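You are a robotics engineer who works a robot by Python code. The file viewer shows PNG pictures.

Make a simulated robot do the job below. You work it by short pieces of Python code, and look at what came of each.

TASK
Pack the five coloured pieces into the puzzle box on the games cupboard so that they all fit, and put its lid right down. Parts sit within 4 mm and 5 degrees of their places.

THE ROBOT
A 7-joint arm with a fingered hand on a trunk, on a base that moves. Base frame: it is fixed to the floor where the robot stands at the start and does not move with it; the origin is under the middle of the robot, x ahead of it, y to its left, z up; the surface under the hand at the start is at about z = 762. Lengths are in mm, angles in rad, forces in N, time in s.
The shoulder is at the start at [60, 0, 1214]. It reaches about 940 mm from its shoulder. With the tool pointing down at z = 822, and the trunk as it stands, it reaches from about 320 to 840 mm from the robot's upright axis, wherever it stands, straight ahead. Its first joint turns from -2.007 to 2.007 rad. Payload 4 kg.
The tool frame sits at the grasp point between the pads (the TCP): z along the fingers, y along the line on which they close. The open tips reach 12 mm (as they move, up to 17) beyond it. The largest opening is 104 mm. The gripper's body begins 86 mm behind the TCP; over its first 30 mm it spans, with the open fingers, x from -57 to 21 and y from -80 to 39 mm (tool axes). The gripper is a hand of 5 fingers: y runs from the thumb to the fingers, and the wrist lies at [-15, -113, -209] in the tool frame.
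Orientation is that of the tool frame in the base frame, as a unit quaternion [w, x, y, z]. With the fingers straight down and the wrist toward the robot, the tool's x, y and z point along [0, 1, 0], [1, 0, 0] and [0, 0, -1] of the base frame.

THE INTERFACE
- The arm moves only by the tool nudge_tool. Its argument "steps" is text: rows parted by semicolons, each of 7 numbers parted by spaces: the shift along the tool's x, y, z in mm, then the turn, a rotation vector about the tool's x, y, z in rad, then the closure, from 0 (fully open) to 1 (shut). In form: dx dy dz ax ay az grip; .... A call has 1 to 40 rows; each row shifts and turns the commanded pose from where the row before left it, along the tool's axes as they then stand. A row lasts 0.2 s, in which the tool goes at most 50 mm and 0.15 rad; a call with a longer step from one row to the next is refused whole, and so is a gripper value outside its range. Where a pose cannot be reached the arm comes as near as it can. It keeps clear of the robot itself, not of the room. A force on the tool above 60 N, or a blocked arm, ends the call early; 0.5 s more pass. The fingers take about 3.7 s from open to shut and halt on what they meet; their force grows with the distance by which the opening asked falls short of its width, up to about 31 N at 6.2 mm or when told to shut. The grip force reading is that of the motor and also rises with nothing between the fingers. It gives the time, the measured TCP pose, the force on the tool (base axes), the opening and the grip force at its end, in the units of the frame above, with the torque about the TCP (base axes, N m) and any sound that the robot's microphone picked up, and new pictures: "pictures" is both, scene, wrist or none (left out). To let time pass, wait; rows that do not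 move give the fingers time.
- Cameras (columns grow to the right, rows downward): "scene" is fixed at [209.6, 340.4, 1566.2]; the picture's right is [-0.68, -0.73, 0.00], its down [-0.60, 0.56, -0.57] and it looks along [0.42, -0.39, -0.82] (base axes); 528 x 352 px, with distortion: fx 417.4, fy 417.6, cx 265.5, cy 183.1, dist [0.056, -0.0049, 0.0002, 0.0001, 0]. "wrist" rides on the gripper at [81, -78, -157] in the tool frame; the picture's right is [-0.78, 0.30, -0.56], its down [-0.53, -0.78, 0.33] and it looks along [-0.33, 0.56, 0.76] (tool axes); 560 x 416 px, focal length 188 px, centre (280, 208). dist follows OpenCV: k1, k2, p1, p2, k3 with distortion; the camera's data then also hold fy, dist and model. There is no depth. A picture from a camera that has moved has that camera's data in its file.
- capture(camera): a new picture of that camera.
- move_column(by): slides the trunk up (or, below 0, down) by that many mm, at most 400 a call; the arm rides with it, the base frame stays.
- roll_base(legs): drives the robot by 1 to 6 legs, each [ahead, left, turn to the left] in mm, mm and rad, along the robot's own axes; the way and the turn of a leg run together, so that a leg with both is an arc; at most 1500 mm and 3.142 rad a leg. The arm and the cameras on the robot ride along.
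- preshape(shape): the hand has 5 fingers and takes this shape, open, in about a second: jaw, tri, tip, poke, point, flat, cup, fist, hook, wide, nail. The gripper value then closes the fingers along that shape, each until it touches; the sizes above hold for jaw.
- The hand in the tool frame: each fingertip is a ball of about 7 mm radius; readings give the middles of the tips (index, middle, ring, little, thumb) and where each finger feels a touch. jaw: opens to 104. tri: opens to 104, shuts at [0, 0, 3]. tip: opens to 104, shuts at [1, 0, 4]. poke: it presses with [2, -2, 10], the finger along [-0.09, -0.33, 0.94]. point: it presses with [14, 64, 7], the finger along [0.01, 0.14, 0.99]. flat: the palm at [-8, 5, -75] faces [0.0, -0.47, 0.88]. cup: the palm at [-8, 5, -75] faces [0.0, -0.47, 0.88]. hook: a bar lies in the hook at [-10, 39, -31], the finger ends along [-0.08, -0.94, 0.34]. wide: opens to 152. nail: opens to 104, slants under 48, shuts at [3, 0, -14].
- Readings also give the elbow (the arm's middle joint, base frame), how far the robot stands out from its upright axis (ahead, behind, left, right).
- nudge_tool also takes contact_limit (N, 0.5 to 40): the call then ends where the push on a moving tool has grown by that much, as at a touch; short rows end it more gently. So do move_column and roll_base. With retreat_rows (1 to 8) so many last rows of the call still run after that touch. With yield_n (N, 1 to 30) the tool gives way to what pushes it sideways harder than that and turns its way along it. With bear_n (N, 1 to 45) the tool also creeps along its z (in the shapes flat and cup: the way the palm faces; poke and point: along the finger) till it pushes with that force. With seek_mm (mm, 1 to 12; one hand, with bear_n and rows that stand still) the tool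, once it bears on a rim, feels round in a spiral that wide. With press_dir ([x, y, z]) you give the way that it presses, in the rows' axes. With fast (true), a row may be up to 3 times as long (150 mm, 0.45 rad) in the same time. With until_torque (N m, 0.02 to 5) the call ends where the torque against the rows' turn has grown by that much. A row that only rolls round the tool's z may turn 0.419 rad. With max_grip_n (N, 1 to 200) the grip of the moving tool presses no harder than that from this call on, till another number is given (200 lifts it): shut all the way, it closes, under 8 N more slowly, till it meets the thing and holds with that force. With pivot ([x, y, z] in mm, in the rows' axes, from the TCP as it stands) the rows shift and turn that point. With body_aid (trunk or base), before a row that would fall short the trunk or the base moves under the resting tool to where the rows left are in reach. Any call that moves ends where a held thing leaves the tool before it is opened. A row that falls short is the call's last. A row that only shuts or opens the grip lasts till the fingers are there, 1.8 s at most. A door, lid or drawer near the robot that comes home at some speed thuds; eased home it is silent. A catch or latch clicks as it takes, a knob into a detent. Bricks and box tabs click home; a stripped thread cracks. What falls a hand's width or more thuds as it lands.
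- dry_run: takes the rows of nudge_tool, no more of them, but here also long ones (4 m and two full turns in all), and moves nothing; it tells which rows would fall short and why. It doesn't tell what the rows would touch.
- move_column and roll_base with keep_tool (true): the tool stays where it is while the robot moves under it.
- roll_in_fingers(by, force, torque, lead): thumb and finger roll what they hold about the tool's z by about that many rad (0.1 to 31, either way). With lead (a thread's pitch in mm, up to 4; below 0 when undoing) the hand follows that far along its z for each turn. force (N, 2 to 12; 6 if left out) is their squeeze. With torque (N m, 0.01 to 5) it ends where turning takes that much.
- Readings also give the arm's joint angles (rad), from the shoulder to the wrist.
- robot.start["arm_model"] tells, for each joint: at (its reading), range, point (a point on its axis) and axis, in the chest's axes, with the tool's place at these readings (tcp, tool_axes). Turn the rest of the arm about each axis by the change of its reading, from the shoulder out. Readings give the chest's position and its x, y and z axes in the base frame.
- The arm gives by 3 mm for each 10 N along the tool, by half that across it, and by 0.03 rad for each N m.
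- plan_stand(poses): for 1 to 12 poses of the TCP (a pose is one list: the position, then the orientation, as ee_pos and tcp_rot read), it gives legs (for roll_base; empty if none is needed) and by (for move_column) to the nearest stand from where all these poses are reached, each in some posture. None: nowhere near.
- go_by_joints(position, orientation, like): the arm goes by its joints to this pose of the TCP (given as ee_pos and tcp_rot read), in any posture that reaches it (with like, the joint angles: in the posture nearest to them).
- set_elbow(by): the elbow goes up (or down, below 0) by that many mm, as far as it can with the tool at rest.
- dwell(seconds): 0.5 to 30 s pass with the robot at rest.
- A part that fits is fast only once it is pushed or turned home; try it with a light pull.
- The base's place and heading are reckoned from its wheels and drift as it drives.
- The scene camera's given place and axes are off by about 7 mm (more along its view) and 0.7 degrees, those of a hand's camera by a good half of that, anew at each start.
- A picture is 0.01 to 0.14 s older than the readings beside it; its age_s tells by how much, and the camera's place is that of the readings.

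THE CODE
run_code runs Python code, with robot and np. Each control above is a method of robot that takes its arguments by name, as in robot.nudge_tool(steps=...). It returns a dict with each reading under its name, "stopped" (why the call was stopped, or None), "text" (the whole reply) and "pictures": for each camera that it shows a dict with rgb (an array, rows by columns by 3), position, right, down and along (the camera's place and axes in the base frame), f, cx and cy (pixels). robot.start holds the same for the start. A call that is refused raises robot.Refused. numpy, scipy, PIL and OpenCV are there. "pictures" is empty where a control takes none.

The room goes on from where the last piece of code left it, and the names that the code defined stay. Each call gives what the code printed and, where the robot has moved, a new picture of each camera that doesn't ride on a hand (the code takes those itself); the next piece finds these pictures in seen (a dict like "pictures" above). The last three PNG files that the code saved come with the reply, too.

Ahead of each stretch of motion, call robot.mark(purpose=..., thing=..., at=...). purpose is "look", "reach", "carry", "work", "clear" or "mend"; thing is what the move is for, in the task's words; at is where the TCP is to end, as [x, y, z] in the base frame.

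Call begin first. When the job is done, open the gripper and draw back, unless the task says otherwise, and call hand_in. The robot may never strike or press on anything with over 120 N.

Request:
begin()

```text
The code runs in /workdir/runs/start0.
clock: 0.0
ee_pos: [379.6, -268.3, 1105.1]
tcp_rot: [0.001, 0.707, 0.707, 0.0]
force: [-0.9, -0.2, -0.4]
torque: [0.01, 0.0, 0.02]
grip_width: 103.7
gripper_force: 0.1
shape: jaw
fingertips: [[6.2, 58.5, 2.9], [-10.8, 58.9, 4.2], [-27.9, 58.7, 0.4], [-43.5, 57.4, -19.6], [-0.4, -59.5, 2.4]]
joint angles: [1.576, 0.293, 0.667, 2.082, 0.724, 0.543, -1.545]
elbow: [61.0, -98.8, 1547.2]
trunk travel left (down, up): [-794.0, 196.0]
robot x, y, heading: [2.7, -1.3, 0.007]
stands out: [456.0, 275.0, 276.0, 331.0]
chest position: [17.6, -0.1, 1215.9]
chest axes: [[0.9999, 0.0, -0.0146], [0.0, 1.0, 0.0003], [0.0146, -0.0003, 0.9999]]
at 0 s; pictures: scene
```

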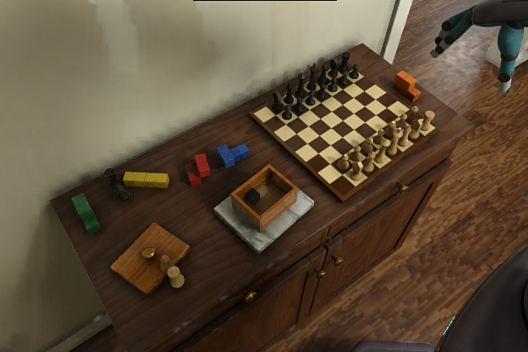

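```python
import json
from PIL import Image
s=robot.start
for k,v in s.items():
    if k!='pictures': print(k, v)
p=s['pictures']['scene']
print({k:v for k,v in p.items() if k!='rgb'})
im=Image.fromarray(p['rgb'])
im.resize((1584,1056),Image.LANCZOS).save('s0.png')
w=robot.capture(camera='wrist')
pw=w['pictures']['wrist']
print({k:v for k,v in pw.items() if k!='rgb'})
Image.fromarray(pw['rgb']).resize((1400,1040),Image.LANCZOS).save('w0.png')
```

```text
stopped None
text clock: 0.0
ee_pos: [379.6, -268.3, 1105.1]
tcp_rot: [0.001, 0.707, 0.707, 0.0]
force: [-0.9, -0.2, -0.4]
torque: [0.01, 0.0, 0.02]
grip_width: 103.7
gripper_force: 0.1
shape: jaw
fingertips: [[6.2, 58.5, 2.9], [-10.8, 58.9, 4.2], [-27.9, 58.7, 0.4], [-43.5, 57.4, -19.6], [-0.4, -59.5, 2.4]]
joint angles: [1.576, 0.293, 0.667, 2.082, 0.724, 0.543, -1.545]
elbow: [61.0, -98.8, 1547.2]
trunk travel left (down, up): [-794.0, 196.0]
robot x, y, heading: [2.7, -1.3, 0.007]
stands out: [456.0, 275.0, 276.0, 331.0]
chest position: [17.6, -0.1, 1215.9]
chest axes: [[0.9999, 0.0, -0.0146], [0.0, 1.0, 0.0003], [0.0146, -0.0003, 0.9999]]
clock 0.0
ee_pos [379.6, -268.3, 1105.1]
tcp_rot [0.001, 0.707, 0.707, 0.0]
force [-0.9, -0.2, -0.4]
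torque [0.01, 0.0, 0.02]
grip_width 103.7
gripper_force 0.1
shape jaw
fingertips [[6.2, 58.5, 2.9], [-10.8, 58.9, 4.2], [-27.9, 58.7, 0.4], [-43.5, 57.4, -19.6], [-0.4, -59.5, 2.4]]
joint angles [1.576, 0.293, 0.667, 2.082, 0.724, 0.543, -1.545]
elbow [61.0, -98.8, 1547.2]
trunk travel left (down, up) [-794.0, 196.0]
robot x, y, heading [2.7, -1.3, 0.007]
stands out [456.0, 275.0, 276.0, 331.0]
chest position [17.6, -0.1, 1215.9]
chest axes [[0.9999, 0.0, -0.0146], [0.0, 1.0, 0.0003], [0.0146, -0.0003, 0.9999]]
arm_model {'at': [1.57673, 0.29339, 0.66672, 2.08148, 0.72396, 0.54245, -1.54374], 'range': [[-1.95477, 1.95477], [-0.31416, 2.70526], [-2.56563, 2.56563], [0.03491, 2.6529], [-2.86234, 2.86234], [-2.00713, 2.00713], [-3.00197, 3.00197]], 'point': [[43.7, 0.3, -101.1], [42.3, 0.3, -1.1], [40.6, -30.0, 99.4], [36.8, -100.8, 333.9], [97.9, -158.8, 260.2], [227.9, -282.2, 103.6], [271.7, -282.4, 49.0]], 'axis': [[0.0146, -0.0003, -0.9999], [0.9999, -0.006, 0.0146], [-0.0157, -0.2888, 0.9572], [0.7866, 0.5874, 0.1902], [0.5462, -0.5184, -0.658], [0.78, 0.0284, 0.6251], [0.6254, -0.0027, -0.7803]], 'slides': [False, False, False, False, False, False, False], 'tcp': [347.6, -267.9, -102.2], 'tool_axes': [[0.0006, 1.0, -0.003], [0.9996, -0.0005, 0.0299], [0.0299, -0.003, -0.9995]]}
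{'position': array([ 209.6,  340.4, 1566.2]), 'right': array([-0.6799, -0.7333,  0.    ]), 'down': array([-0.6014,  0.5576, -0.5722]), 'along': array([ 0.4196, -0.389 , -0.8201]), 'f': 417.4, 'cx': 265.5, 'cy': 183.1, 'fy': 417.6, 'dist': array([ 0.056 , -0.0049,  0.0002,  0.0001,  0.    ]), 'model': 'radial', 'age_s': 0.085}
{'position': array([ 303.3, -185.5, 1261.2]), 'right': array([ 0.2952, -0.7749,  0.5589]), 'down': array([-0.7774, -0.5349, -0.331 ]), 'along': array([ 0.5555, -0.3368, -0.7603]), 'f': 187.5, 'cx': 280.0, 'cy': 208.0, 'age_s': 0.044}
at 0 s; pictures: s0.png, w0.png
```

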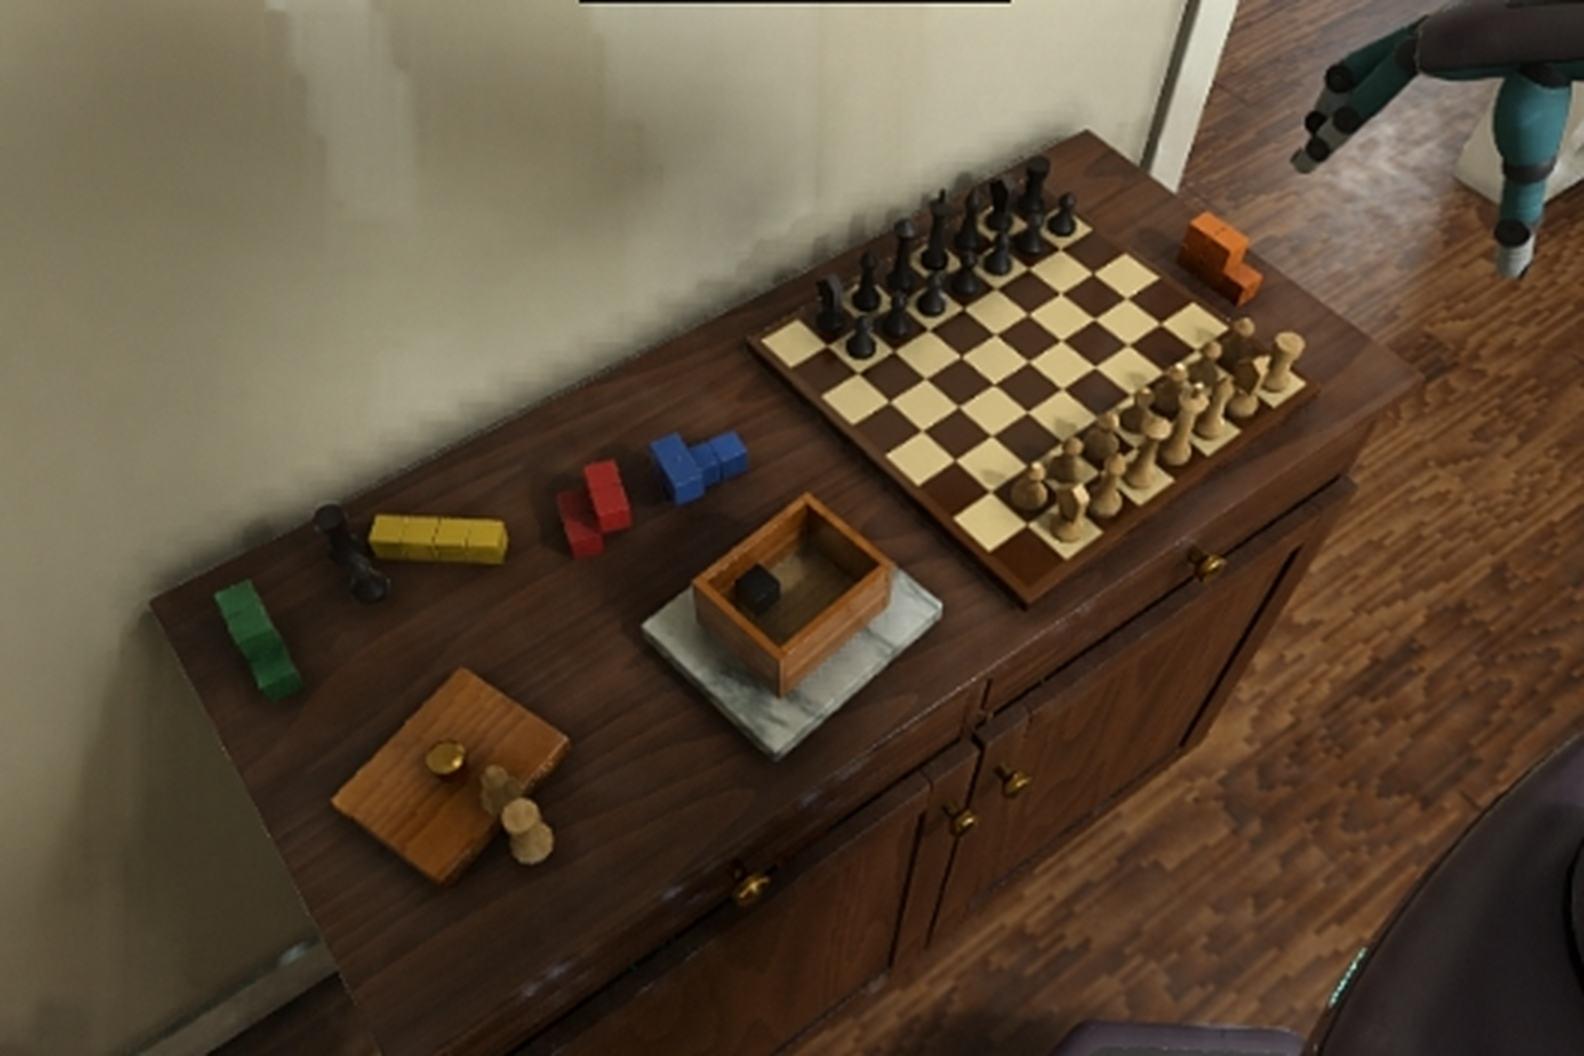

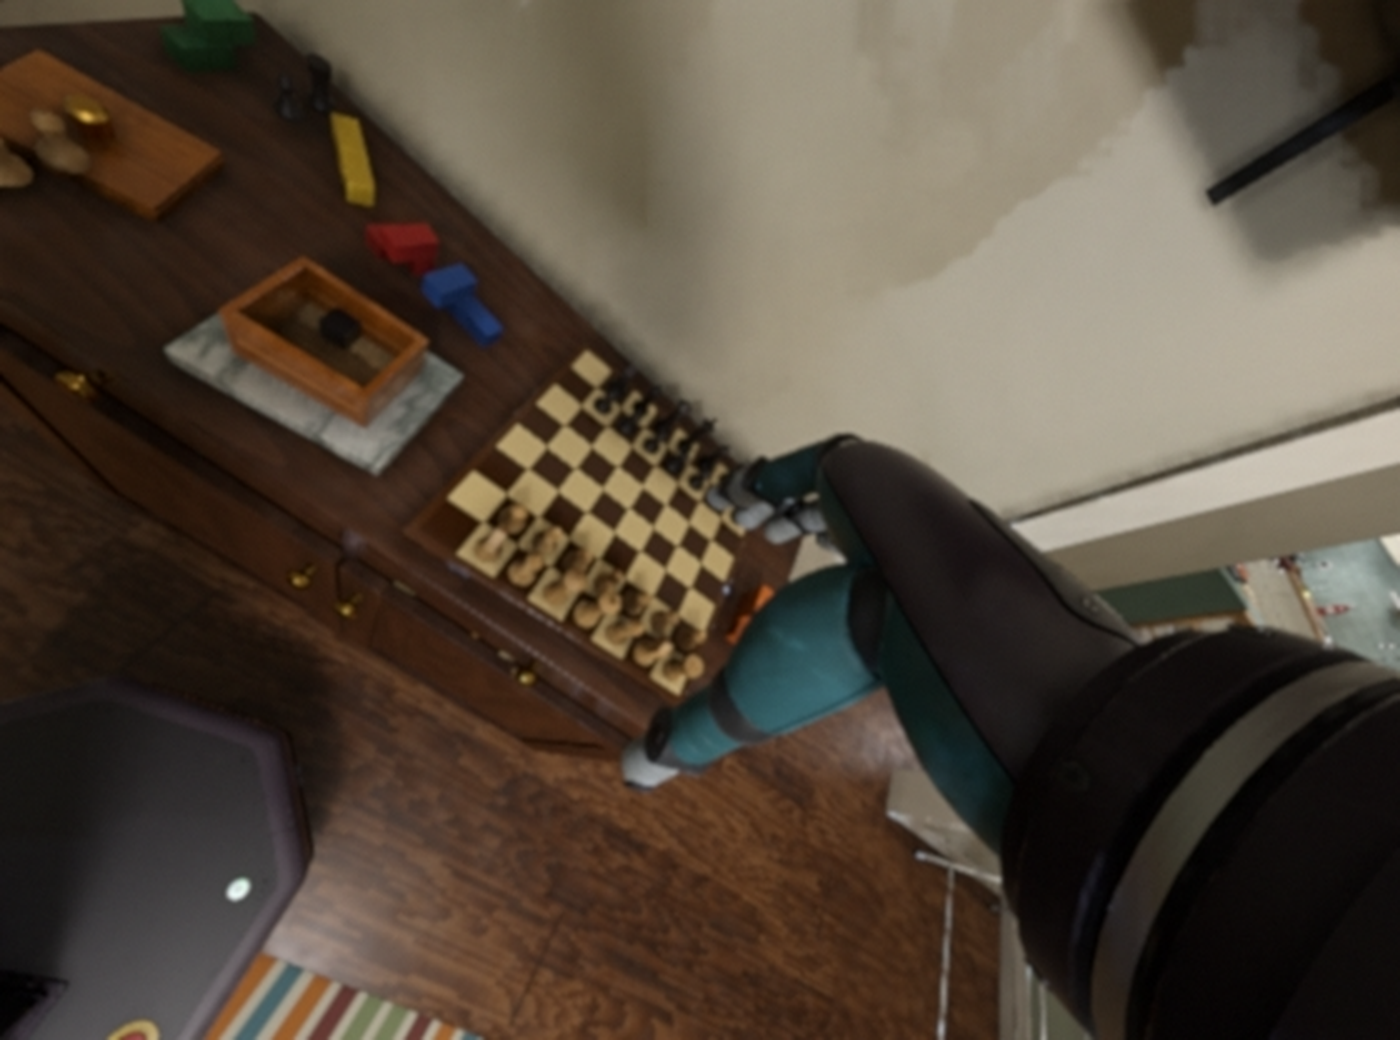

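```python
import cv2
def cap(cam,n=8):
    ps=[robot.capture(camera=cam)['pictures'][cam] for i in range(n)]
    p=dict(ps[-1]); p['rgb']=np.mean([q['rgb'].astype(float) for q in ps],0)
    p['sd']=np.std([q['rgb'].astype(float) for q in ps],0).mean()
    return p
S0=cap('scene',16); W0=cap('wrist',16)
print(S0['sd'],W0['sd'])
def crop(p,x0,y0,x1,y1,k=10,gamma=0.7,interp=cv2.INTER_CUBIC):
    a=p['rgb'][y0:y1,x0:x1].astype(np.float32)
    a=cv2.resize(a,None,fx=k,fy=k,interpolation=interp)
    a=(np.clip(a/255,0,1)**gamma*255).astype(np.uint8)
    return a
def save(a,n): Image.fromarray(a).save(n)
a=np.vstack([np.hstack([crop(S0,62,186,112,240),crop(S0,120,154,174,208)[:,20:520],crop(S0,174,142,224,196)]),
             np.hstack([crop(S0,208,128,258,182),crop(S0,382,58,432,112),crop(S0,232,170,282,224)])])
save(a,'a.png')
save(crop(S0,205,150,325,260,10),'b.png')
save(crop(W0,50,0,220,190,7),'c.png')
```

```text
0.7277905966802924 2.8873559931965795
at 0 s; pictures: a.png, b.png, c.png
```

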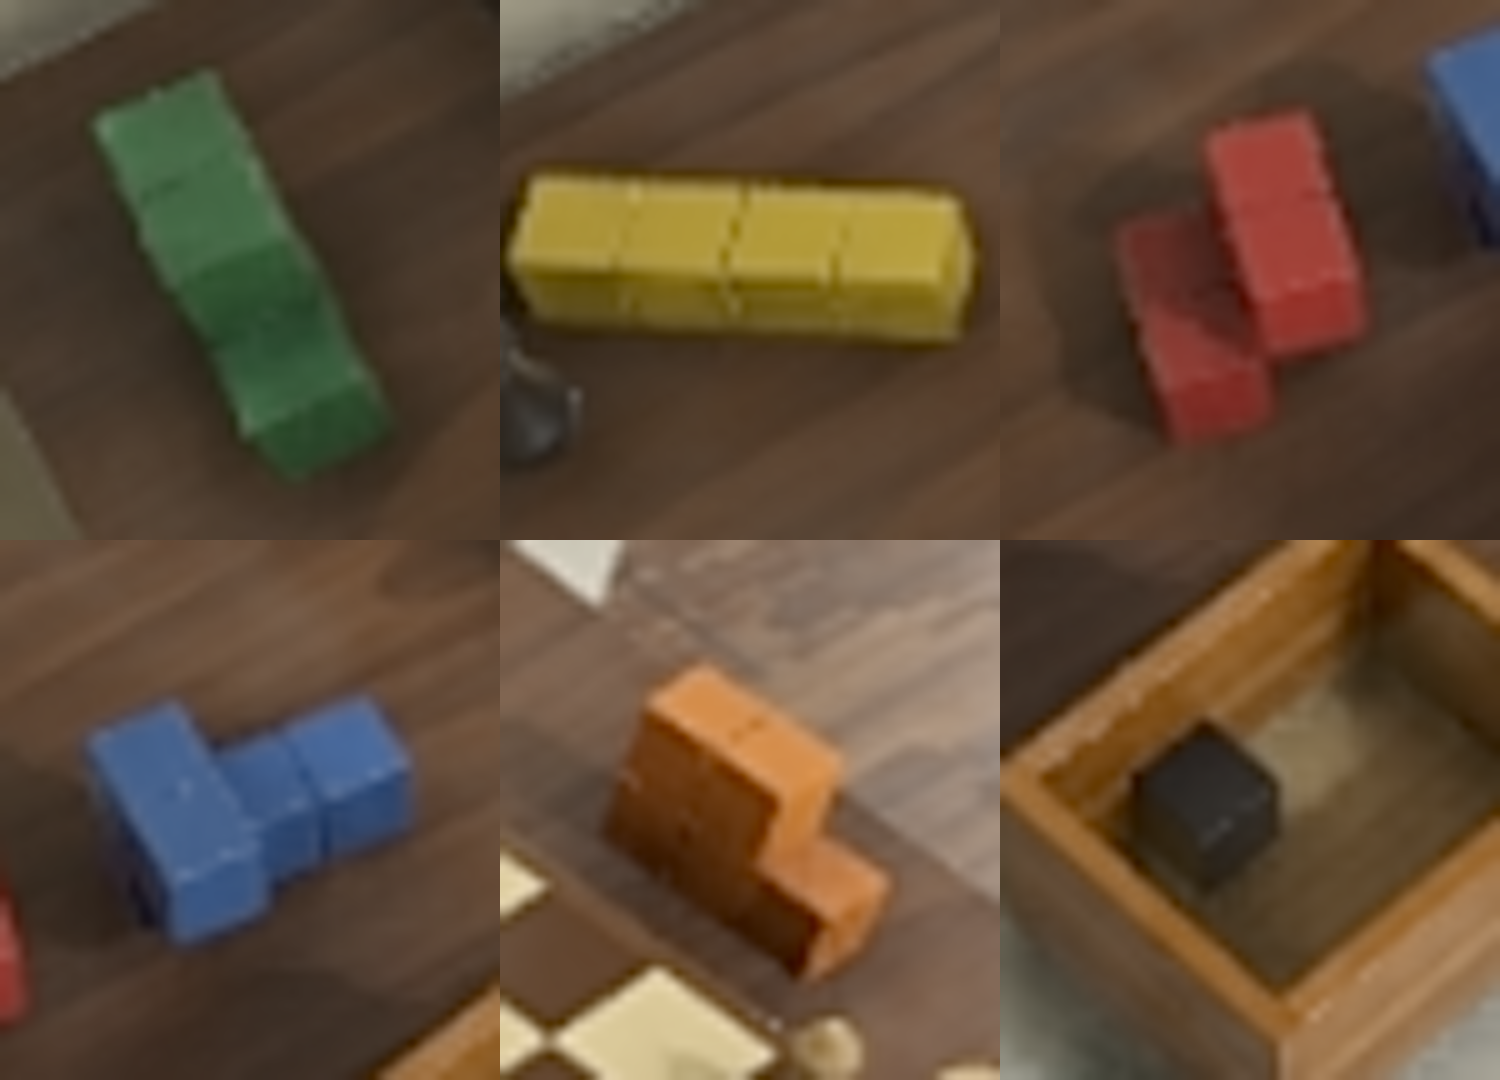

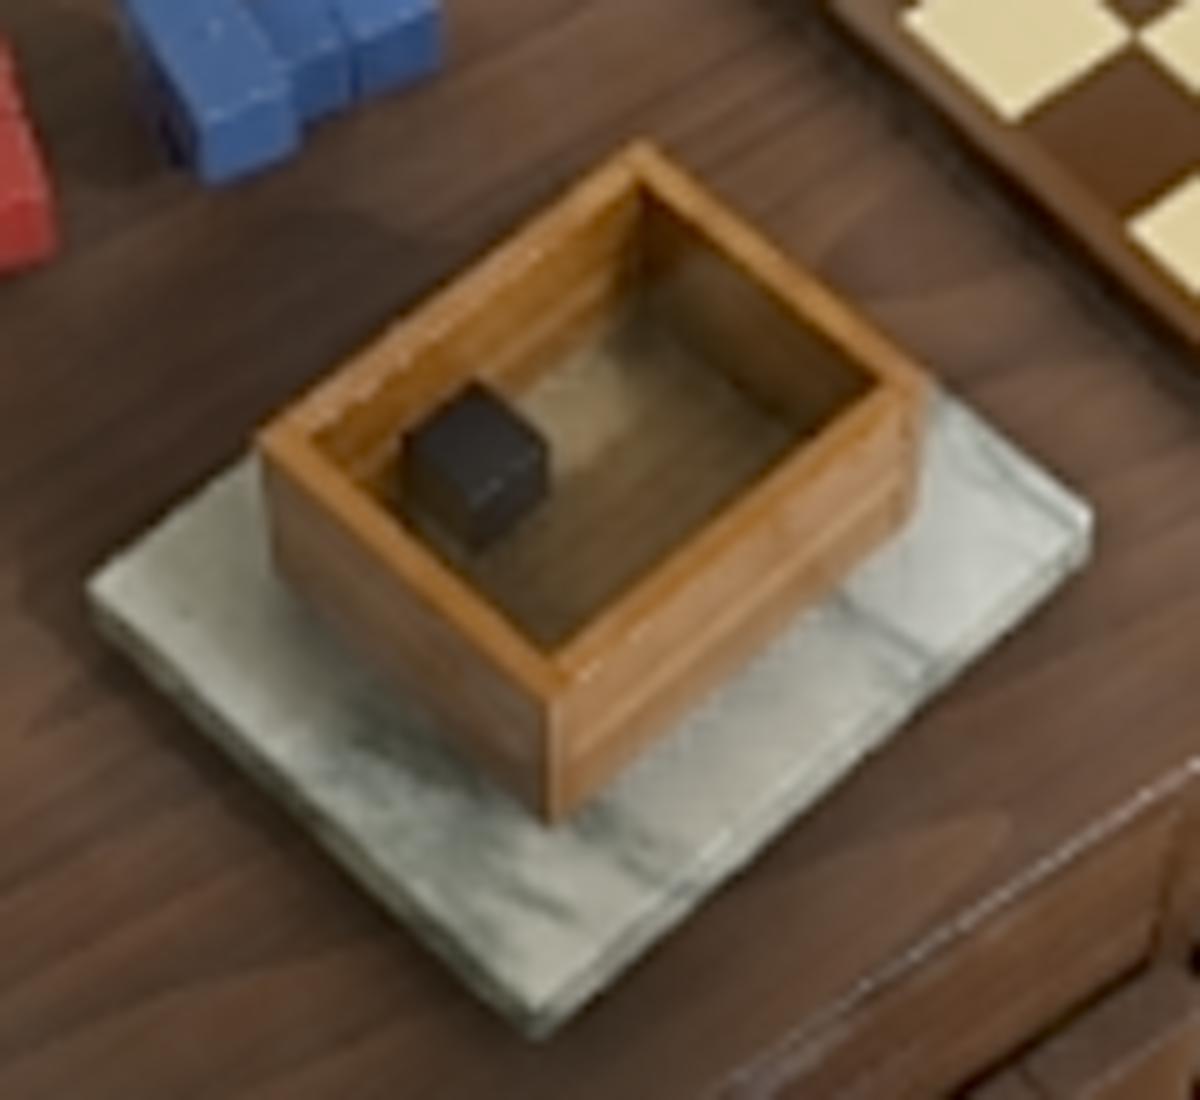

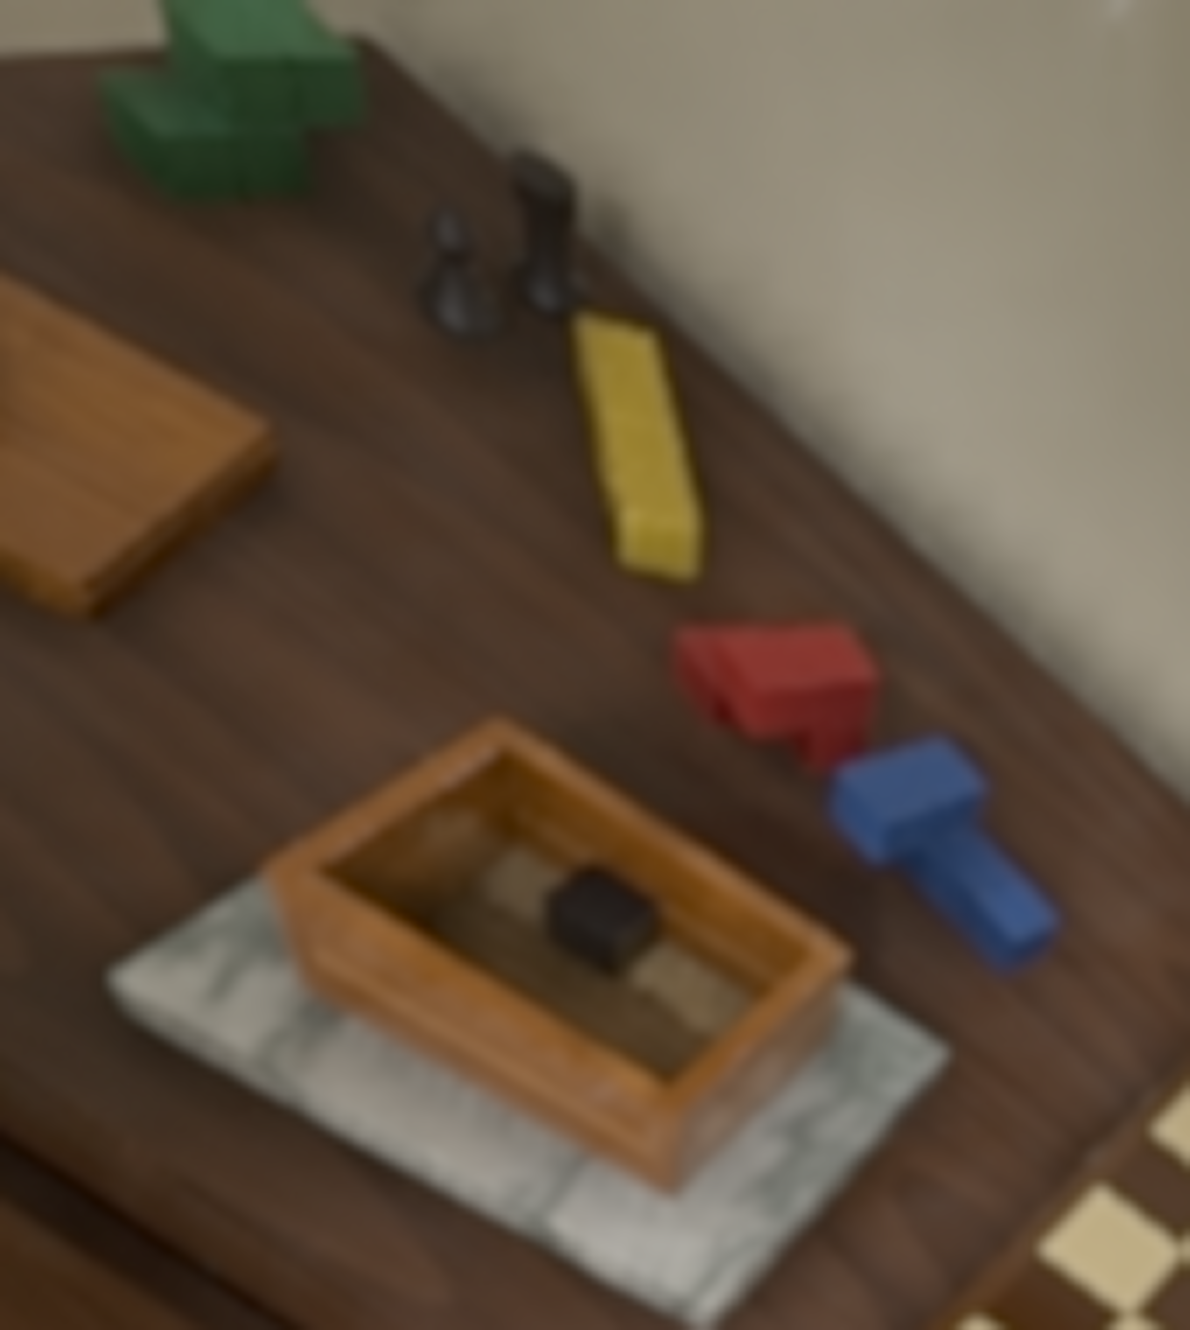

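```python
from scipy.spatial.transform import Rotation as Rot
from scipy.optimize import least_squares, minimize
np.set_printoptions(precision=2,suppress=True,linewidth=160)
def camR(p):
    R=np.array([p['right'],p['down'],p['along']],float)
    u,_,vt=np.linalg.svd(R); return u@vt
def proj(p,X):
    X=np.atleast_2d(np.asarray(X,float))
    c=(X-p['position'])@camR(p).T
    x=c[:,0]/c[:,2]; y=c[:,1]/c[:,2]
    if 'dist' in p:
        k1,k2,p1,p2,k3=p['dist']; r2=x*x+y*y; g=1+k1*r2+k2*r2*r2+k3*r2**3
        x,y=x*g+2*p1*x*y+p2*(r2+2*x*x), y*g+p1*(r2+2*y*y)+2*p2*x*y
    return np.c_[p['f']*x+p['cx'],p.get('fy',p['f'])*y+p['cy']]
def ray(p,uv):
    uv=np.atleast_2d(np.asarray(uv,float))
    K=np.array([[p['f'],0,p['cx']],[0,p.get('fy',p['f']),p['cy']],[0,0,1]])
    n=cv2.undistortPoints(uv.reshape(-1,1,2),K,np.array(p.get('dist',np.zeros(5)),float)).reshape(-1,2)
    d=np.c_[n,np.ones(len(n))]@camR(p)
    return d/np.linalg.norm(d,axis=1)[:,None]
def onz(p,uv,z):
    d=ray(p,uv); t=(z-p['position'][2])/d[:,2]
    return p['position']+d*t[:,None]
def tri(obs):
    A=np.zeros((3,3)); b=np.zeros(3)
    for p,uv in obs:
        d=ray(p,uv)[0]; M=np.eye(3)-np.outer(d,d); A+=M; b+=M@p['position']
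    X=np.linalg.solve(A,b)
    return X,[np.round(proj(p,X)[0]-uv,1) for p,uv in obs]
def cs(x,y,x0,y0,k): return np.array([x0+x/k-0.5,y0+y/k-0.5])
bs=[(258,437),(640,140),(930,380),(552,700)]
bw=[(500,715),(853,955),(668,1135),(265,868)]
for a,b in zip(bs,bw):
    print(tri([(S0,cs(*a,205,150,10)),(W0,cs(*b,50,0,7))]))
bs=[(310,437),(642,183),(880,382),(552,652)]
bw=[(505,748),(808,948),(668,1083),(320,870)]
for a,b in zip(bs,bw):
    print(tri([(S0,cs(*a,205,150,10)),(W0,cs(*b,50,0,7))]))
print('slab')
for a,b in zip([(535,1015),(1092,510)],[(108,975),(700,1315)]):
    print(tri([(S0,cs(*a,205,150,10)),(W0,cs(*b,50,0,7))]))
print('yellow')
for a,b in zip([(533,176),(958,197),(948,284),(510,258)],[(652,330),(700,515),(622,508),(575,315)]):
    print(tri([(S0,cs(a[0]-500,a[1],122,154,10)),(W0,cs(*b,50,0,7))]))
print(onz(S0,np.array([(150,603),(1088,130),(1425,378),(988,678)])/3-0.5,762))
```

```text
(array([609.42,  67.56, 837.77]), [array([0.8, 1.5]), array([ 1.2, -1.1])])
(array([611.9 , -44.35, 836.62]), [array([0.9, 1.8]), array([ 1.4, -1.3])])
(array([521.3 , -45.89, 836.12]), [array([1.9, 2.7]), array([ 2.2, -2.5])])
(array([521.47,  64.81, 838.47]), [array([0.8, 1.2]), array([ 1.2, -1.1])])
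(array([601.3 ,  59.73, 837.53]), [array([1. , 1.8]), array([ 1.5, -1.4])])
(array([601.45, -35.1 , 839.76]), [array([0.9, 1.8]), array([ 1.3, -1.3])])
(array([530.63, -37.12, 839.15]), [array([0.9, 1.3]), array([ 1.1, -1.2])])
(array([529.61,  57.45, 838.72]), [array([0.8, 1.2]), array([ 1.1, -1.1])])
slab
(array([494.32,  95.62, 782.05]), [array([0.6, 0.8]), array([ 0.9, -0.8])])
(array([494.96, -73.87, 787.64]), [array([1.7, 2.1]), array([ 1.7, -2.1])])
yellow
(array([850.48, 187.  , 785.58]), [array([0.6, 1.5]), array([ 0.9, -0.8])])
(array([778.29, 119.54, 788.85]), [array([0.4, 1. ]), array([ 0.7, -0.6])])
(array([759.23, 135.37, 787.17]), [array([0.7, 1.6]), array([ 1.1, -1. ])])
(array([832.63, 203.62, 784.43]), [array([0.9, 2.2]), array([ 1.4, -1.3])])
[[ 916.8   348.05  762.  ]
 [ 801.98 -608.61  762.  ]
 [ 389.25 -555.39  762.  ]
 [ 443.78  -65.84  762.  ]]
at 0 s; pictures: none, as the robot has not moved
```

```python
import itertools
SH={'green':[(0,0,0),(1,0,0),(1,0,1),(2,0,1)],
'yellow':[(0,0,0),(1,0,0),(2,0,0),(3,0,0)],
'red':[(1,0,0),(1,1,0),(0,1,0),(1,0,1),(0,0,1)],
'blue':[(1,0,0),(1,-1,0),(1,-2,0),(1,0,1),(0,0,1)],
'orange':[(0,0,0),(1,0,0),(2,0,0),(1,0,1),(2,0,1)]}
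def placements(c,allrot=False):
    out={}
    Rs=[np.round(r.as_matrix()).astype(int) for r in Rot.create_group('O')] if allrot else [np.round(Rot.from_euler('z',90*k,degrees=True).as_matrix()).astype(int) for k in range(4)]
    for k,R in enumerate(Rs):
        q=np.array(c)@R.T; m=q.min(0); q=q-m
        for t in itertools.product(range(3),range(4),range(2)):
            r=q+t
            if (r.max(0)<[3,4,2]).all(): out.setdefault(frozenset(map(tuple,r.tolist())),(k,tuple((np.array(t)-m).tolist())))
    return out
def solve(black,allrot=False):
    P={n:placements(c,allrot) for n,c in SH.items()}; names=list(SH); sols=[]
    def rec(i,used,cur):
        if i==5: sols.append(dict(cur)); return
        for cells,v in P[names[i]].items():
            if not cells&used: rec(i+1,used|cells,cur+[(names[i],(cells,v))])
    rec(0,frozenset([black]),[]); return sols
def show(sol):
    g={c:n[0].upper() for n,(cells,v) in sol.items() for c in cells}
    for i in (2,1,0): print('   '.join(''.join(g.get((i,j,k),'#') for j in (3,2,1,0)) for k in (0,1)))
    print({n:v[1] for n,v in sol.items()})
for b in [(2,2,0),(2,1,0),(2,3,0)]:
    ss=solve(b); print(b,len(ss),len(solve(b,True)))
    for s_ in ss: show(s_)
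print('black top',onz(S0,[cs(x,y,205,150,10) for x,y in [(478,380),(552,440),(475,497),(402,437)]],812))
print(tri([(S0,cs(477,438,205,150,10)),(W0,cs(603,900,50,0,7))]))
```

```text
(2, 2, 0) 1 1
B#RR   YYYY
BGGR   GGRR
BOOO   BBOO
{'green': (1, (1, 1, 0)), 'yellow': (1, (2, 0, 1)), 'red': (3, (1, 1, 0)), 'blue': (1, (0, 2, 0)), 'orange': (3, (0, 2, 0))}
(2, 1, 0) 0 0
(2, 3, 0) 0 1
black top [[606.5   11.79 812.  ]
 [583.89  10.52 812.  ]
 [584.3   32.5  812.  ]
 [606.56  33.82 812.  ]]
(array([590.37,  23.61, 812.38]), [array([1. , 1.7]), array([ 1.4, -1.3])])
at 0 s; pictures: none, as the robot has not moved
```

```python
def Rz(a): return Rot.from_euler('z',a,degrees=True).as_matrix()
# pose: x,y of the centre of cell (0,0), z of underside, yaw
def P2W(pose,pts,c): return (np.asarray(pts,float)*c)@Rz(pose[3]).T+np.array(pose[:3])
man={
'green':((62,186),[((2.5,.5,2),(92,120)),((2.5,-.5,2),(215,68)),((.5,-.5,2),(302,235)),((.5,.5,2),(172,290)),((-.5,.5,1),(240,435)),((-.5,-.5,1),(372,378)),((-.5,-.5,0),(395,428)),((-.5,.5,0),(285,482))]),
'yellow':((122,154),[((3.5,-.5,1),(33,174)),((-.5,-.5,1),(460,195)),((-.5,.5,1),(445,284)),((3.5,.5,1),(8,260)),((-.5,.5,0),(460,342)),((3.5,.5,0),(42,320))]),
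'red':((174,142),[((1.5,.5,2),(203,125)),((1.5,-.5,2),(310,108)),((-.5,-.5,2),(360,275)),((-.5,.5,2),(255,298)),((-.5,-.5,1),(368,340)),((1.5,1.5,1),(115,225)),((-.5,1.5,1),(165,392)),((-.5,1.5,0),(178,446)),((-.5,.5,0),(275,425))]),
'blue':((208,128),[((1.5,.5,2),(88,197)),((1.5,-.5,2),(178,160)),((-.5,-.5,2),(268,298)),((-.5,.5,2),(172,338)),((-.5,.5,1),(178,405)),((1.5,-2.5,1),(368,153)),((.5,-2.5,1),(412,222)),((.5,-2.5,0),(412,285))]),
'orange':((382,58),[((2.5,.5,2),(143,167)),((2.5,-.5,2),(205,118)),((.5,-.5,2),(348,215)),((.5,.5,2),(283,265)),((-.5,-.5,1),(392,338)),((-.5,.5,1),(328,388)),((-.5,.5,0),(305,447)),((2.5,.5,0),(102,297))])}
PO={}
for n,(o,l) in man.items():
    pts=[a for a,b in l]; uv=np.array([cs(*b,*o,10) for a,b in l])
    x0=onz(S0,uv.mean(0),785)[0]
    f=lambda v:(proj(S0,P2W([v[0],v[1],762,v[2]],pts,v[3]))-uv).ravel()
    r=least_squares(f,[x0[0],x0[1],0,23]); print(n,r.x,np.sqrt(np.mean(r.fun**2)))
    PO[n]=np.array([r.x[0],r.x[1],762,r.x[2]])
save(crop(S0,100,210,205,305,12),'a.png')
save(crop(W0,0,0,110,110,10),'b.png')
print(robot.plan_stand.__doc__, robot.dry_run.__doc__)
```

```text
green [788.15 310.6  -11.29  24.37] 0.5846872487218215
yellow [783.36 134.28  43.7   24.66] 0.21455311187448745
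red [727.33  54.01 -25.24  24.8 ] 0.3516039286163232
blue [712.83  -5.5  -15.17  24.04] 0.15711765159918978
orange [ 558.85 -522.58   -4.86   24.39] 0.37586367968663265
None None
at 0 s; pictures: a.png, b.png
```

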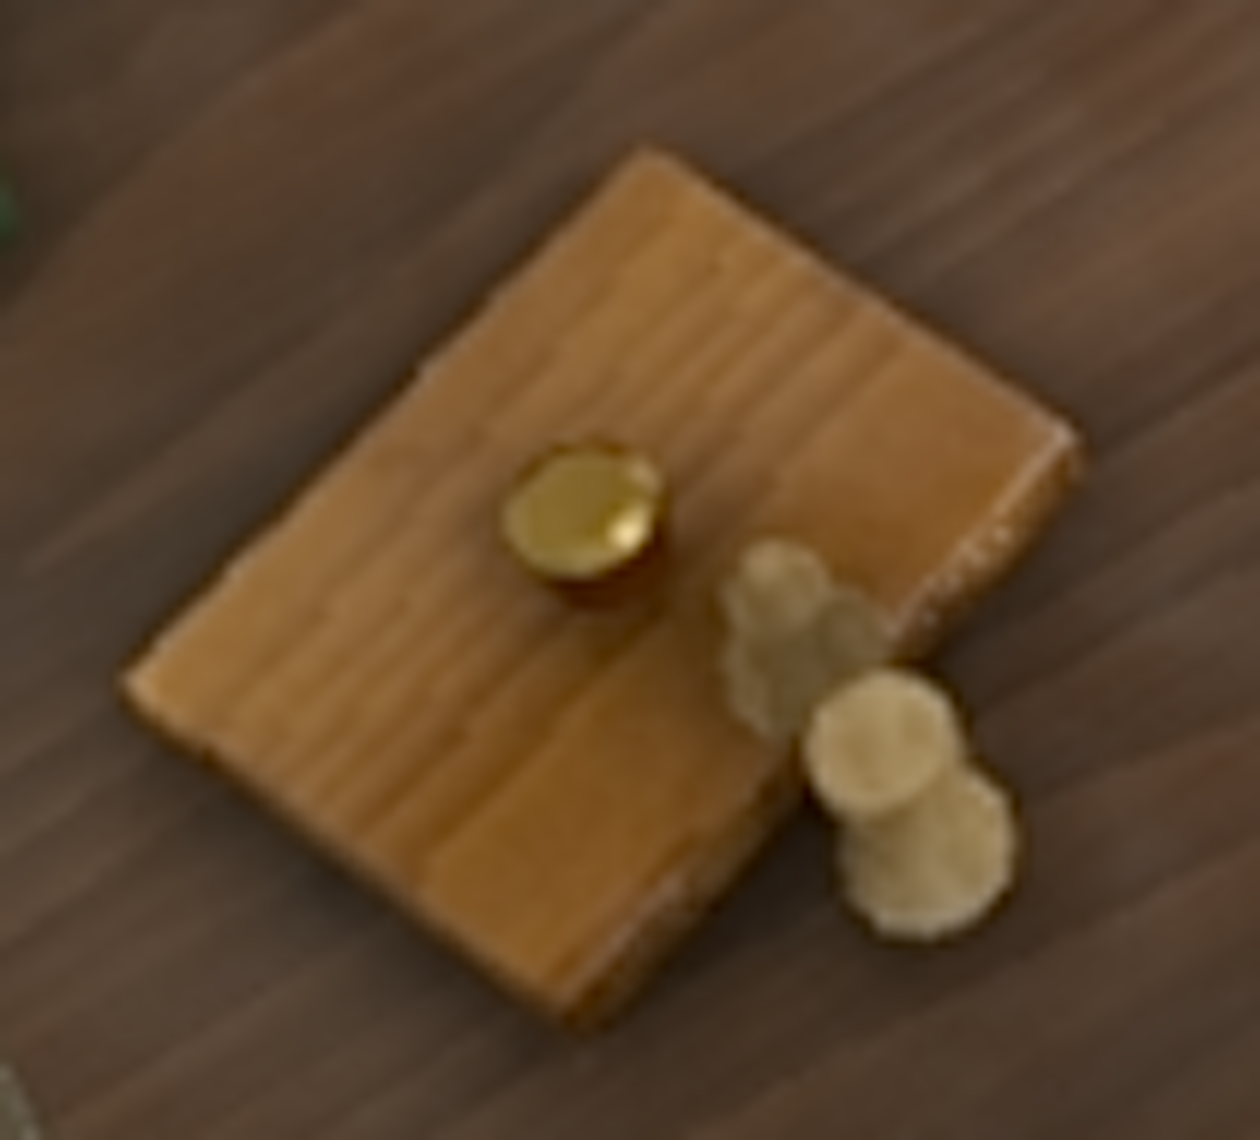

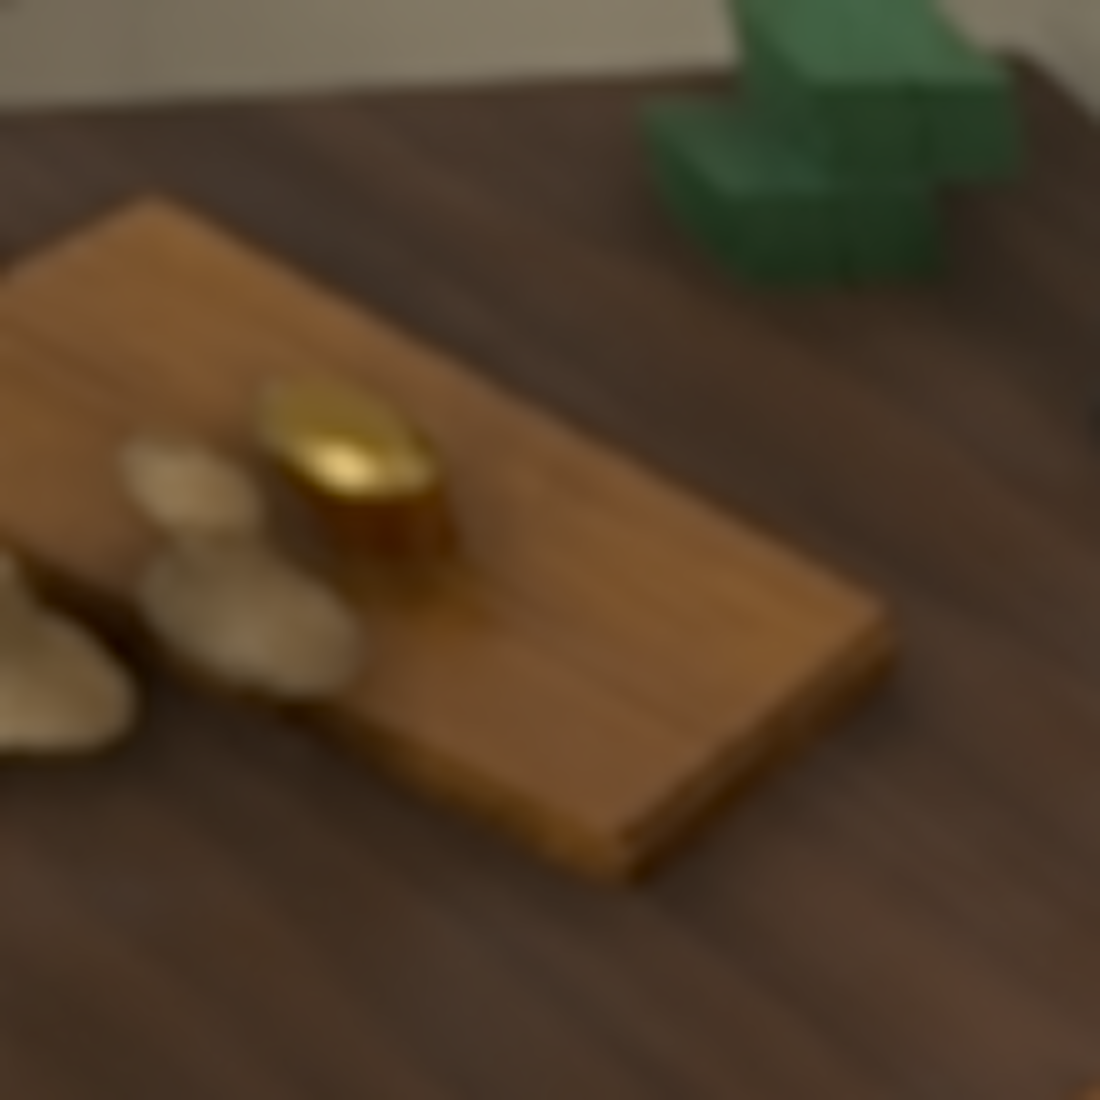

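```python
R0=np.array([[0,1,0],[1,0,0],[0,0,-1.]])
def Rt(yaw): return Rz(yaw)@R0
def q_of(R):
    q=Rot.from_matrix(R).as_quat(); return [float(q[3]),*map(float,q[:3])]
def R_of(q): return Rot.from_quat([q[1],q[2],q[3],q[0]]).as_matrix()
lid=onz(S0,[cs(x,y,100,210,12) for x,y in [(648,138),(1082,435),(565,1012),(118,685)]],776); print(lid, lid.mean(0))
print('pawn',onz(S0,cs(808,665,100,210,12),778),'rook',onz(S0,cs(927,855,100,210,12),764))
GP={'green':(1.5,0,2),'yellow':(1.5,0,1),'red':(.5,0,2),'blue':(.5,0,2),'orange':(1.5,0,2)}
KK={'green':90,'yellow':90,'red':-90,'blue':90,'orange':-90}
poses={}
for n in GP:
    g=P2W(PO[n],GP[n],24)-[0,0,3]; yaw=PO[n][3]-KK[n]
    poses[n]=[*map(float,g),*q_of(Rt(yaw))]; print(n,g,yaw)
poses['box']=[570,10,835,*q_of(Rt(0))]
poses['lid']=[*map(float,lid.mean(0)+[0,0,15]),*q_of(Rt(5))]
for n,p_ in poses.items():
    print(n,robot.plan_stand(poses=[p_])['text'])
print(robot.plan_stand(poses=list(poses.values()))['text'])
```

```text
[[705.31 211.02 776.  ]
 [604.67 189.62 776.  ]
 [578.88 311.75 776.  ]
 [677.34 334.54 776.  ]] [641.55 261.74 776.  ]
pawn [[600.72 249.11 778.  ]] rook [[566.05 252.62 764.  ]]
green [823.45 303.55 807.  ] -101.29230606216181
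yellow [809.38 159.15 783.  ] -46.303028824847736
red [738.19  48.89 807.  ] 64.75776976934574
blue [724.41  -8.64 807.  ] -105.17330066269407
orange [ 594.72 -525.63  807.  ] 85.13622648841775
green legs: [[225.0, 525.0, 0.0]]
by: -100.0
yellow legs: [[150.0, 75.0, 0.0]]
by: -100.0
red legs: [[150.0, 75.0, 0.0]]
by: 0.0
blue legs: [[150.0, 75.0, 0.0]]
by: -100.0
orange legs: [[75.0, -375.0, 0.0]]
by: -100.0
box legs: []
by: 0.0
lid legs: []
by: -100.0
legs: None
by: None
at 0 s; pictures: scene
```

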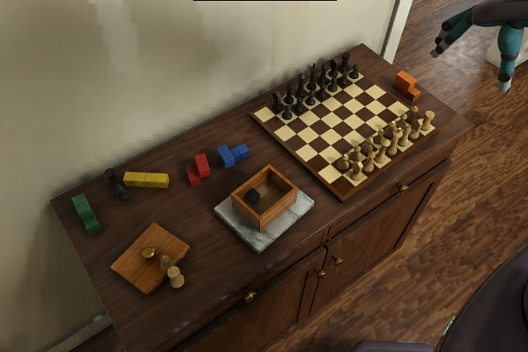

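```python
AM=s['arm_model']; AT=np.array(AM['at']); RG=np.array(AM['range']); PT=np.array(AM['point']); AX=np.array(AM['axis']); AX/=np.linalg.norm(AX,axis=1)[:,None]
CH0=np.array(s['chest position']); CA0=np.array(s['chest axes']).T
def fk(q,ch=CH0,ca=CA0):
    R=np.eye(3); t=np.zeros(3); pts=[]
    for i in range(7):
        pts.append(ch+ca@(R@PT[i]+t))
        Ri=cv2.Rodrigues(AX[i]*(q[i]-AT[i]))[0]; ti=PT[i]-Ri@PT[i]
        t=R@ti+t; R=R@Ri
    return ch+ca@(R@np.array(AM['tcp'])+t), ca@R@np.array(AM['tool_axes']).T, np.array(pts)
x,R,pts=fk(AT); print(x,R,pts, np.linalg.norm(pts[3]-pts[1]),np.linalg.norm(pts[5]-pts[3]))
def ik(X,Rg,q0,ch,w=1.0):
    def f(q):
        x,R,_=fk(q,ch); return np.r_[x-X,300*cv2.Rodrigues(R@Rg.T)[0].ravel(),w*(q-q0)]
    r=least_squares(f,np.clip(q0,RG[:,0]+1e-3,RG[:,1]-1e-3),bounds=(RG[:,0],RG[:,1]))
    return r.x,np.linalg.norm(r.fun[:6])
def track(seq,ch):
    q=AT.copy(); X0=fk(q,ch)[0]; y0=0
    for n,X,y in seq:
        X=np.array(X,float); em=0
        for t in np.linspace(0,1,15)[1:]:
            q,e=ik(X0+(X-X0)*t,Rt(y0+(y-y0)*t),q,ch); em=max(e,em)
        print(n,y,q,round(e,1),round(em,1),fk(q,ch)[2][3]); X0,y0=X,y
B=[570,10,840]
seq=[('orange',poses['orange'][:3],-95),('box',B,-180),('blue',poses['blue'][:3],-105),('box',B,0),('green',poses['green'][:3],79),('box',B,180),('red',poses['red'][:3],65),('box',B,0),('yellow',poses['yellow'][:3],-46),('box',B,0),('lid',poses['lid'][:3],12)]
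for d in [(120,0,-100),(120,0,-200)]:
    print(d); track(seq,CH0+d)
for z in (100,200,300): print(z,onz(W0,np.array([(105,682),(285,735),(312,860),(200,1030)])/2.5,z))
for a,b in [((1208,565),(526,677)),((1014,782),(346,608)),((962,822),(299,578)),((749,888),(74,382))]:
    print(tri([(S0,np.array(a)/3-.5),(W0,np.array(b)/2.5-.5)]))
print(onz(S0,np.array([(1195,748),(930,950)])/3,0))
```

```text
[ 363.67 -267.97 1108.55] [[ 0.    1.    0.02]
 [ 1.   -0.   -0.  ]
 [-0.    0.02 -1.  ]] [[  59.82    0.23 1114.17]
 [  59.88    0.2  1214.18]
 [  59.65  -30.13 1314.69]
 [  59.27 -101.   1549.2 ]
 [ 119.29 -158.98 1474.6 ]
 [ 246.99 -282.33 1316.08]
 [ 289.99 -282.51 1260.84]] 349.9684937003807 349.9496369024417
(120, 0, -100)
orange -95 [ 0.28  1.48 -1.1   1.14  0.93  0.6   0.54] 0.0 0.0 [ 515.12  -94.95 1146.03]
box -180 [-0.71  1.32 -1.09  1.52  0.88  1.65  2.55] 0.0 0.0 [ 436.91  220.94 1201.88]
blue -105 [-0.71  1.44 -1.05  1.2   0.52  1.16  1.74] 0.0 0.0 [ 443.97  225.13 1160.44]
box 0 [-0.48  0.74 -0.53  2.31 -0.47 -0.54  0.68] 0.0 0.0 [ 388.71  108.83 1373.15]
green 79 [-0.39  1.45 -0.35  0.57 -2.04 -1.02  1.6 ] 0.0 0.0 [ 501.41  131.53 1157.07]
box 180 [-0.46  1.06 -0.62  1.52 -2.65 -1.43 -0.33] 0.0 0.0 [ 452.01  136.67 1286.78]
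red 65 [-0.28  1.18 -0.64  1.39 -1.59 -1.11  0.97] 0.0 0.0 [ 490.06   91.05 1248.34]
box 0 [-0.6   0.79 -0.66  2.31 -0.57 -0.59  0.84] 0.0 0.0 [ 386.1   140.87 1359.46]
yellow -46 [-0.74  1.35 -0.67  1.08  0.03  0.65  1.39] 0.0 0.0 [ 432.44  229.61 1192.04]
box 0 [-0.55  0.77 -0.61  2.31 -0.53 -0.57  0.78] 0.0 0.0 [ 387.26  128.06 1365.42]
lid 12 [-0.92  1.   -0.44  1.81 -0.21 -0.19  0.78] 0.0 0.0 [ 358.64  234.39 1303.09]
(120, 0, -200)
orange -95 [ 0.29  1.23 -1.02  1.18  0.65  0.66  0.6 ] 0.0 0.0 [ 495.63  -94.54 1131.58]
box -180 [-0.74  1.12 -1.17  1.53  0.72  1.77  2.56] 0.0 0.0 [ 412.45  213.2  1165.91]
blue -105 [-0.71  1.21 -1.03  1.24  0.34  1.25  1.73] 0.0 0.0 [ 429.19  212.65 1137.44]
box 0 [-0.33  0.3  -0.38  2.32 -0.77 -0.16  0.8 ] 0.0 0.0 [ 278.79   33.94 1348.18]
green 79 [-0.34  1.25 -0.16  0.64 -2.3  -1.06  1.72] 0.0 0.0 [ 493.06  110.87 1124.34]
box 180 [-0.39  0.8  -0.5   1.53 -2.85 -1.56 -0.2 ] 0.0 0.0 [ 411.83   95.17 1258.42]
red 65 [-0.3   0.96 -0.66  1.43 -1.77 -1.15  1.12] 0.0 0.0 [ 454.39   85.32 1213.85]
box 0 [-0.7   0.39 -0.79  2.32 -1.11 -0.28  1.22] 0.0 0.0 [ 281.04   85.62 1338.14]
yellow -46 [-0.56  1.05 -0.3   1.15 -0.5   0.8   1.57] 0.0 0.0 [ 436.93  163.04 1187.04]
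box 0 [-0.59  0.35 -0.66  2.32 -1.03 -0.23  1.11] 0.0 0.0 [ 280.09   66.77 1342.82]
lid 12 [-0.87  0.71 -0.39  1.86 -0.76  0.01  1.19] 0.0 0.0 [ 327.35  175.46 1278.8 ]
100 [[ 238.87  153.13  100.  ]
 [ 251.76  -99.73  100.  ]
 [ 102.7  -251.65  100.  ]
 [-106.09 -247.86  100.  ]]
200 [[ 244.42  123.96  200.  ]
 [ 256.2  -107.12  200.  ]
 [ 119.97 -245.96  200.  ]
 [ -70.83 -242.49  200.  ]]
300 [[ 249.96   94.8   300.  ]
 [ 260.64 -114.5   300.  ]
 [ 137.25 -240.26  300.  ]
 [ -35.58 -237.12  300.  ]]
(array([ 402.11, -298.71,  716.09]), [array([1.5, 1.1]), array([ 0.7, -1.6])])
(array([ 411.1 , -101.53,  575.18]), [array([1.3, 1.1]), array([ 0.9, -1.4])])
(array([418.31, -43.42, 572.64]), [array([0.9, 0.9]), array([ 0.7, -1. ])])
(array([459.7 , 153.8 , 704.91]), [array([0.6, 0.7]), array([ 0.8, -0.7])])
[[ 398.96 -576.63    0.  ]
 [ 454.17 -112.12    0.  ]]
at 0 s; pictures: none, as the robot has not moved
```

```python
VIEWS={}
def brief(r):
    print({k:r.get(k) for k in ('stopped','clock','ee_pos','tcp_rot','force','torque','grip_width','gripper_force','joint angles')})
def wview(name,r,n=10):
    p=cap('wrist',n); p['r']={k:v for k,v in r.items() if k!='pictures'}; VIEWS[name]=p; return p
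robot.mark(purpose='reach',thing='orange piece',at=[595,-526,808])
r=robot.roll_base(legs=[[100,50,0]]); print(r['text'])
wview('a1',r)
r=robot.move_column(by=-120); brief(r)
r=robot.preshape(shape='tri'); print(r['text'])
p=wview('a2',r)
S1=cap('scene',12); print({k:v for k,v in S1.items() if k!='rgb'})
save(crop(p,0,0,560,416,2.5),'a.png')
```

```text
clock: 1.6
ee_pos: [480.4, -216.3, 1104.3]
tcp_rot: [0.001, 0.707, 0.708, -0.001]
force: [-1.0, 0.1, 0.5]
torque: [-0.02, 0.03, 0.0]
grip_width: 103.7
gripper_force: 0.0
shape: jaw
fingertips: [[6.2, 58.5, 2.9], [-10.8, 58.9, 4.2], [-27.9, 58.7, 0.4], [-43.5, 57.4, -19.6], [-0.4, -59.5, 2.4]]
joint angles: [1.574, 0.295, 0.67, 2.08, 0.719, 0.539, -1.536]
elbow: [158.1, -51.7, 1550.3]
trunk travel left (down, up): [-794.0, 196.0]
robot x, y, heading: [96.9, 49.3, 0.003]
stands out: [458.0, 275.0, 276.0, 330.0]
chest position: [116.5, 51.8, 1215.7]
chest axes: [[0.9999, 0.003, -0.0149], [-0.003, 1.0, 0.0002], [0.0149, -0.0001, 0.9999]]
{'stopped': None, 'clock': 3.5, 'ee_pos': [482.2, -216.2, 986.1], 'tcp_rot': [0.002, 0.707, 0.708, 0.0], 'force': [-0.1, -0.5, 0.3], 'torque': [0.01, 0.01, 0.02], 'grip_width': 103.7, 'gripper_force': 0.0, 'joint angles': [1.569, 0.293, 0.67, 2.077, 0.716, 0.538, -1.527]}
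clock: 4.4
ee_pos: [481.1, -215.3, 986.2]
tcp_rot: [0.002, 0.707, 0.708, 0.0]
force: [-0.1, 0.2, 0.2]
torque: [-0.01, -0.01, 0.02]
grip_width: 102.0
gripper_force: 0.0
shape: tri
fingertips: [[8.8, 57.6, 3.8], [-8.7, 59.6, 3.7], [-24.7, -7.4, -52.7], [-36.2, -9.0, -57.3], [-0.4, -59.5, 2.4]]
joint angles: [1.569, 0.297, 0.67, 2.079, 0.716, 0.534, -1.529]
elbow: [162.7, -53.2, 1430.4]
trunk travel left (down, up): [-674.0, 316.0]
robot x, y, heading: [97.2, 49.4, 0.003]
stands out: [458.0, 275.0, 276.0, 330.0]
chest position: [115.3, 51.2, 1096.6]
chest axes: [[0.9999, 0.0029, -0.0146], [-0.0029, 1.0, 0.0003], [0.0146, -0.0002, 0.9999]]
{'position': array([ 209.6,  340.4, 1566.2]), 'right': array([-0.68, -0.73,  0.  ]), 'down': array([-0.6 ,  0.56, -0.57]), 'along': array([ 0.42, -0.39, -0.82]), 'f': 417.4, 'cx': 265.5, 'cy': 183.1, 'fy': 417.6, 'dist': array([ 0.06, -0.  ,  0.  ,  0.  ,  0.  ]), 'model': 'radial', 'age_s': 0.064, 'sd': np.float64(0.714857062809489)}
at 4 s; pictures: scene, a.png
```

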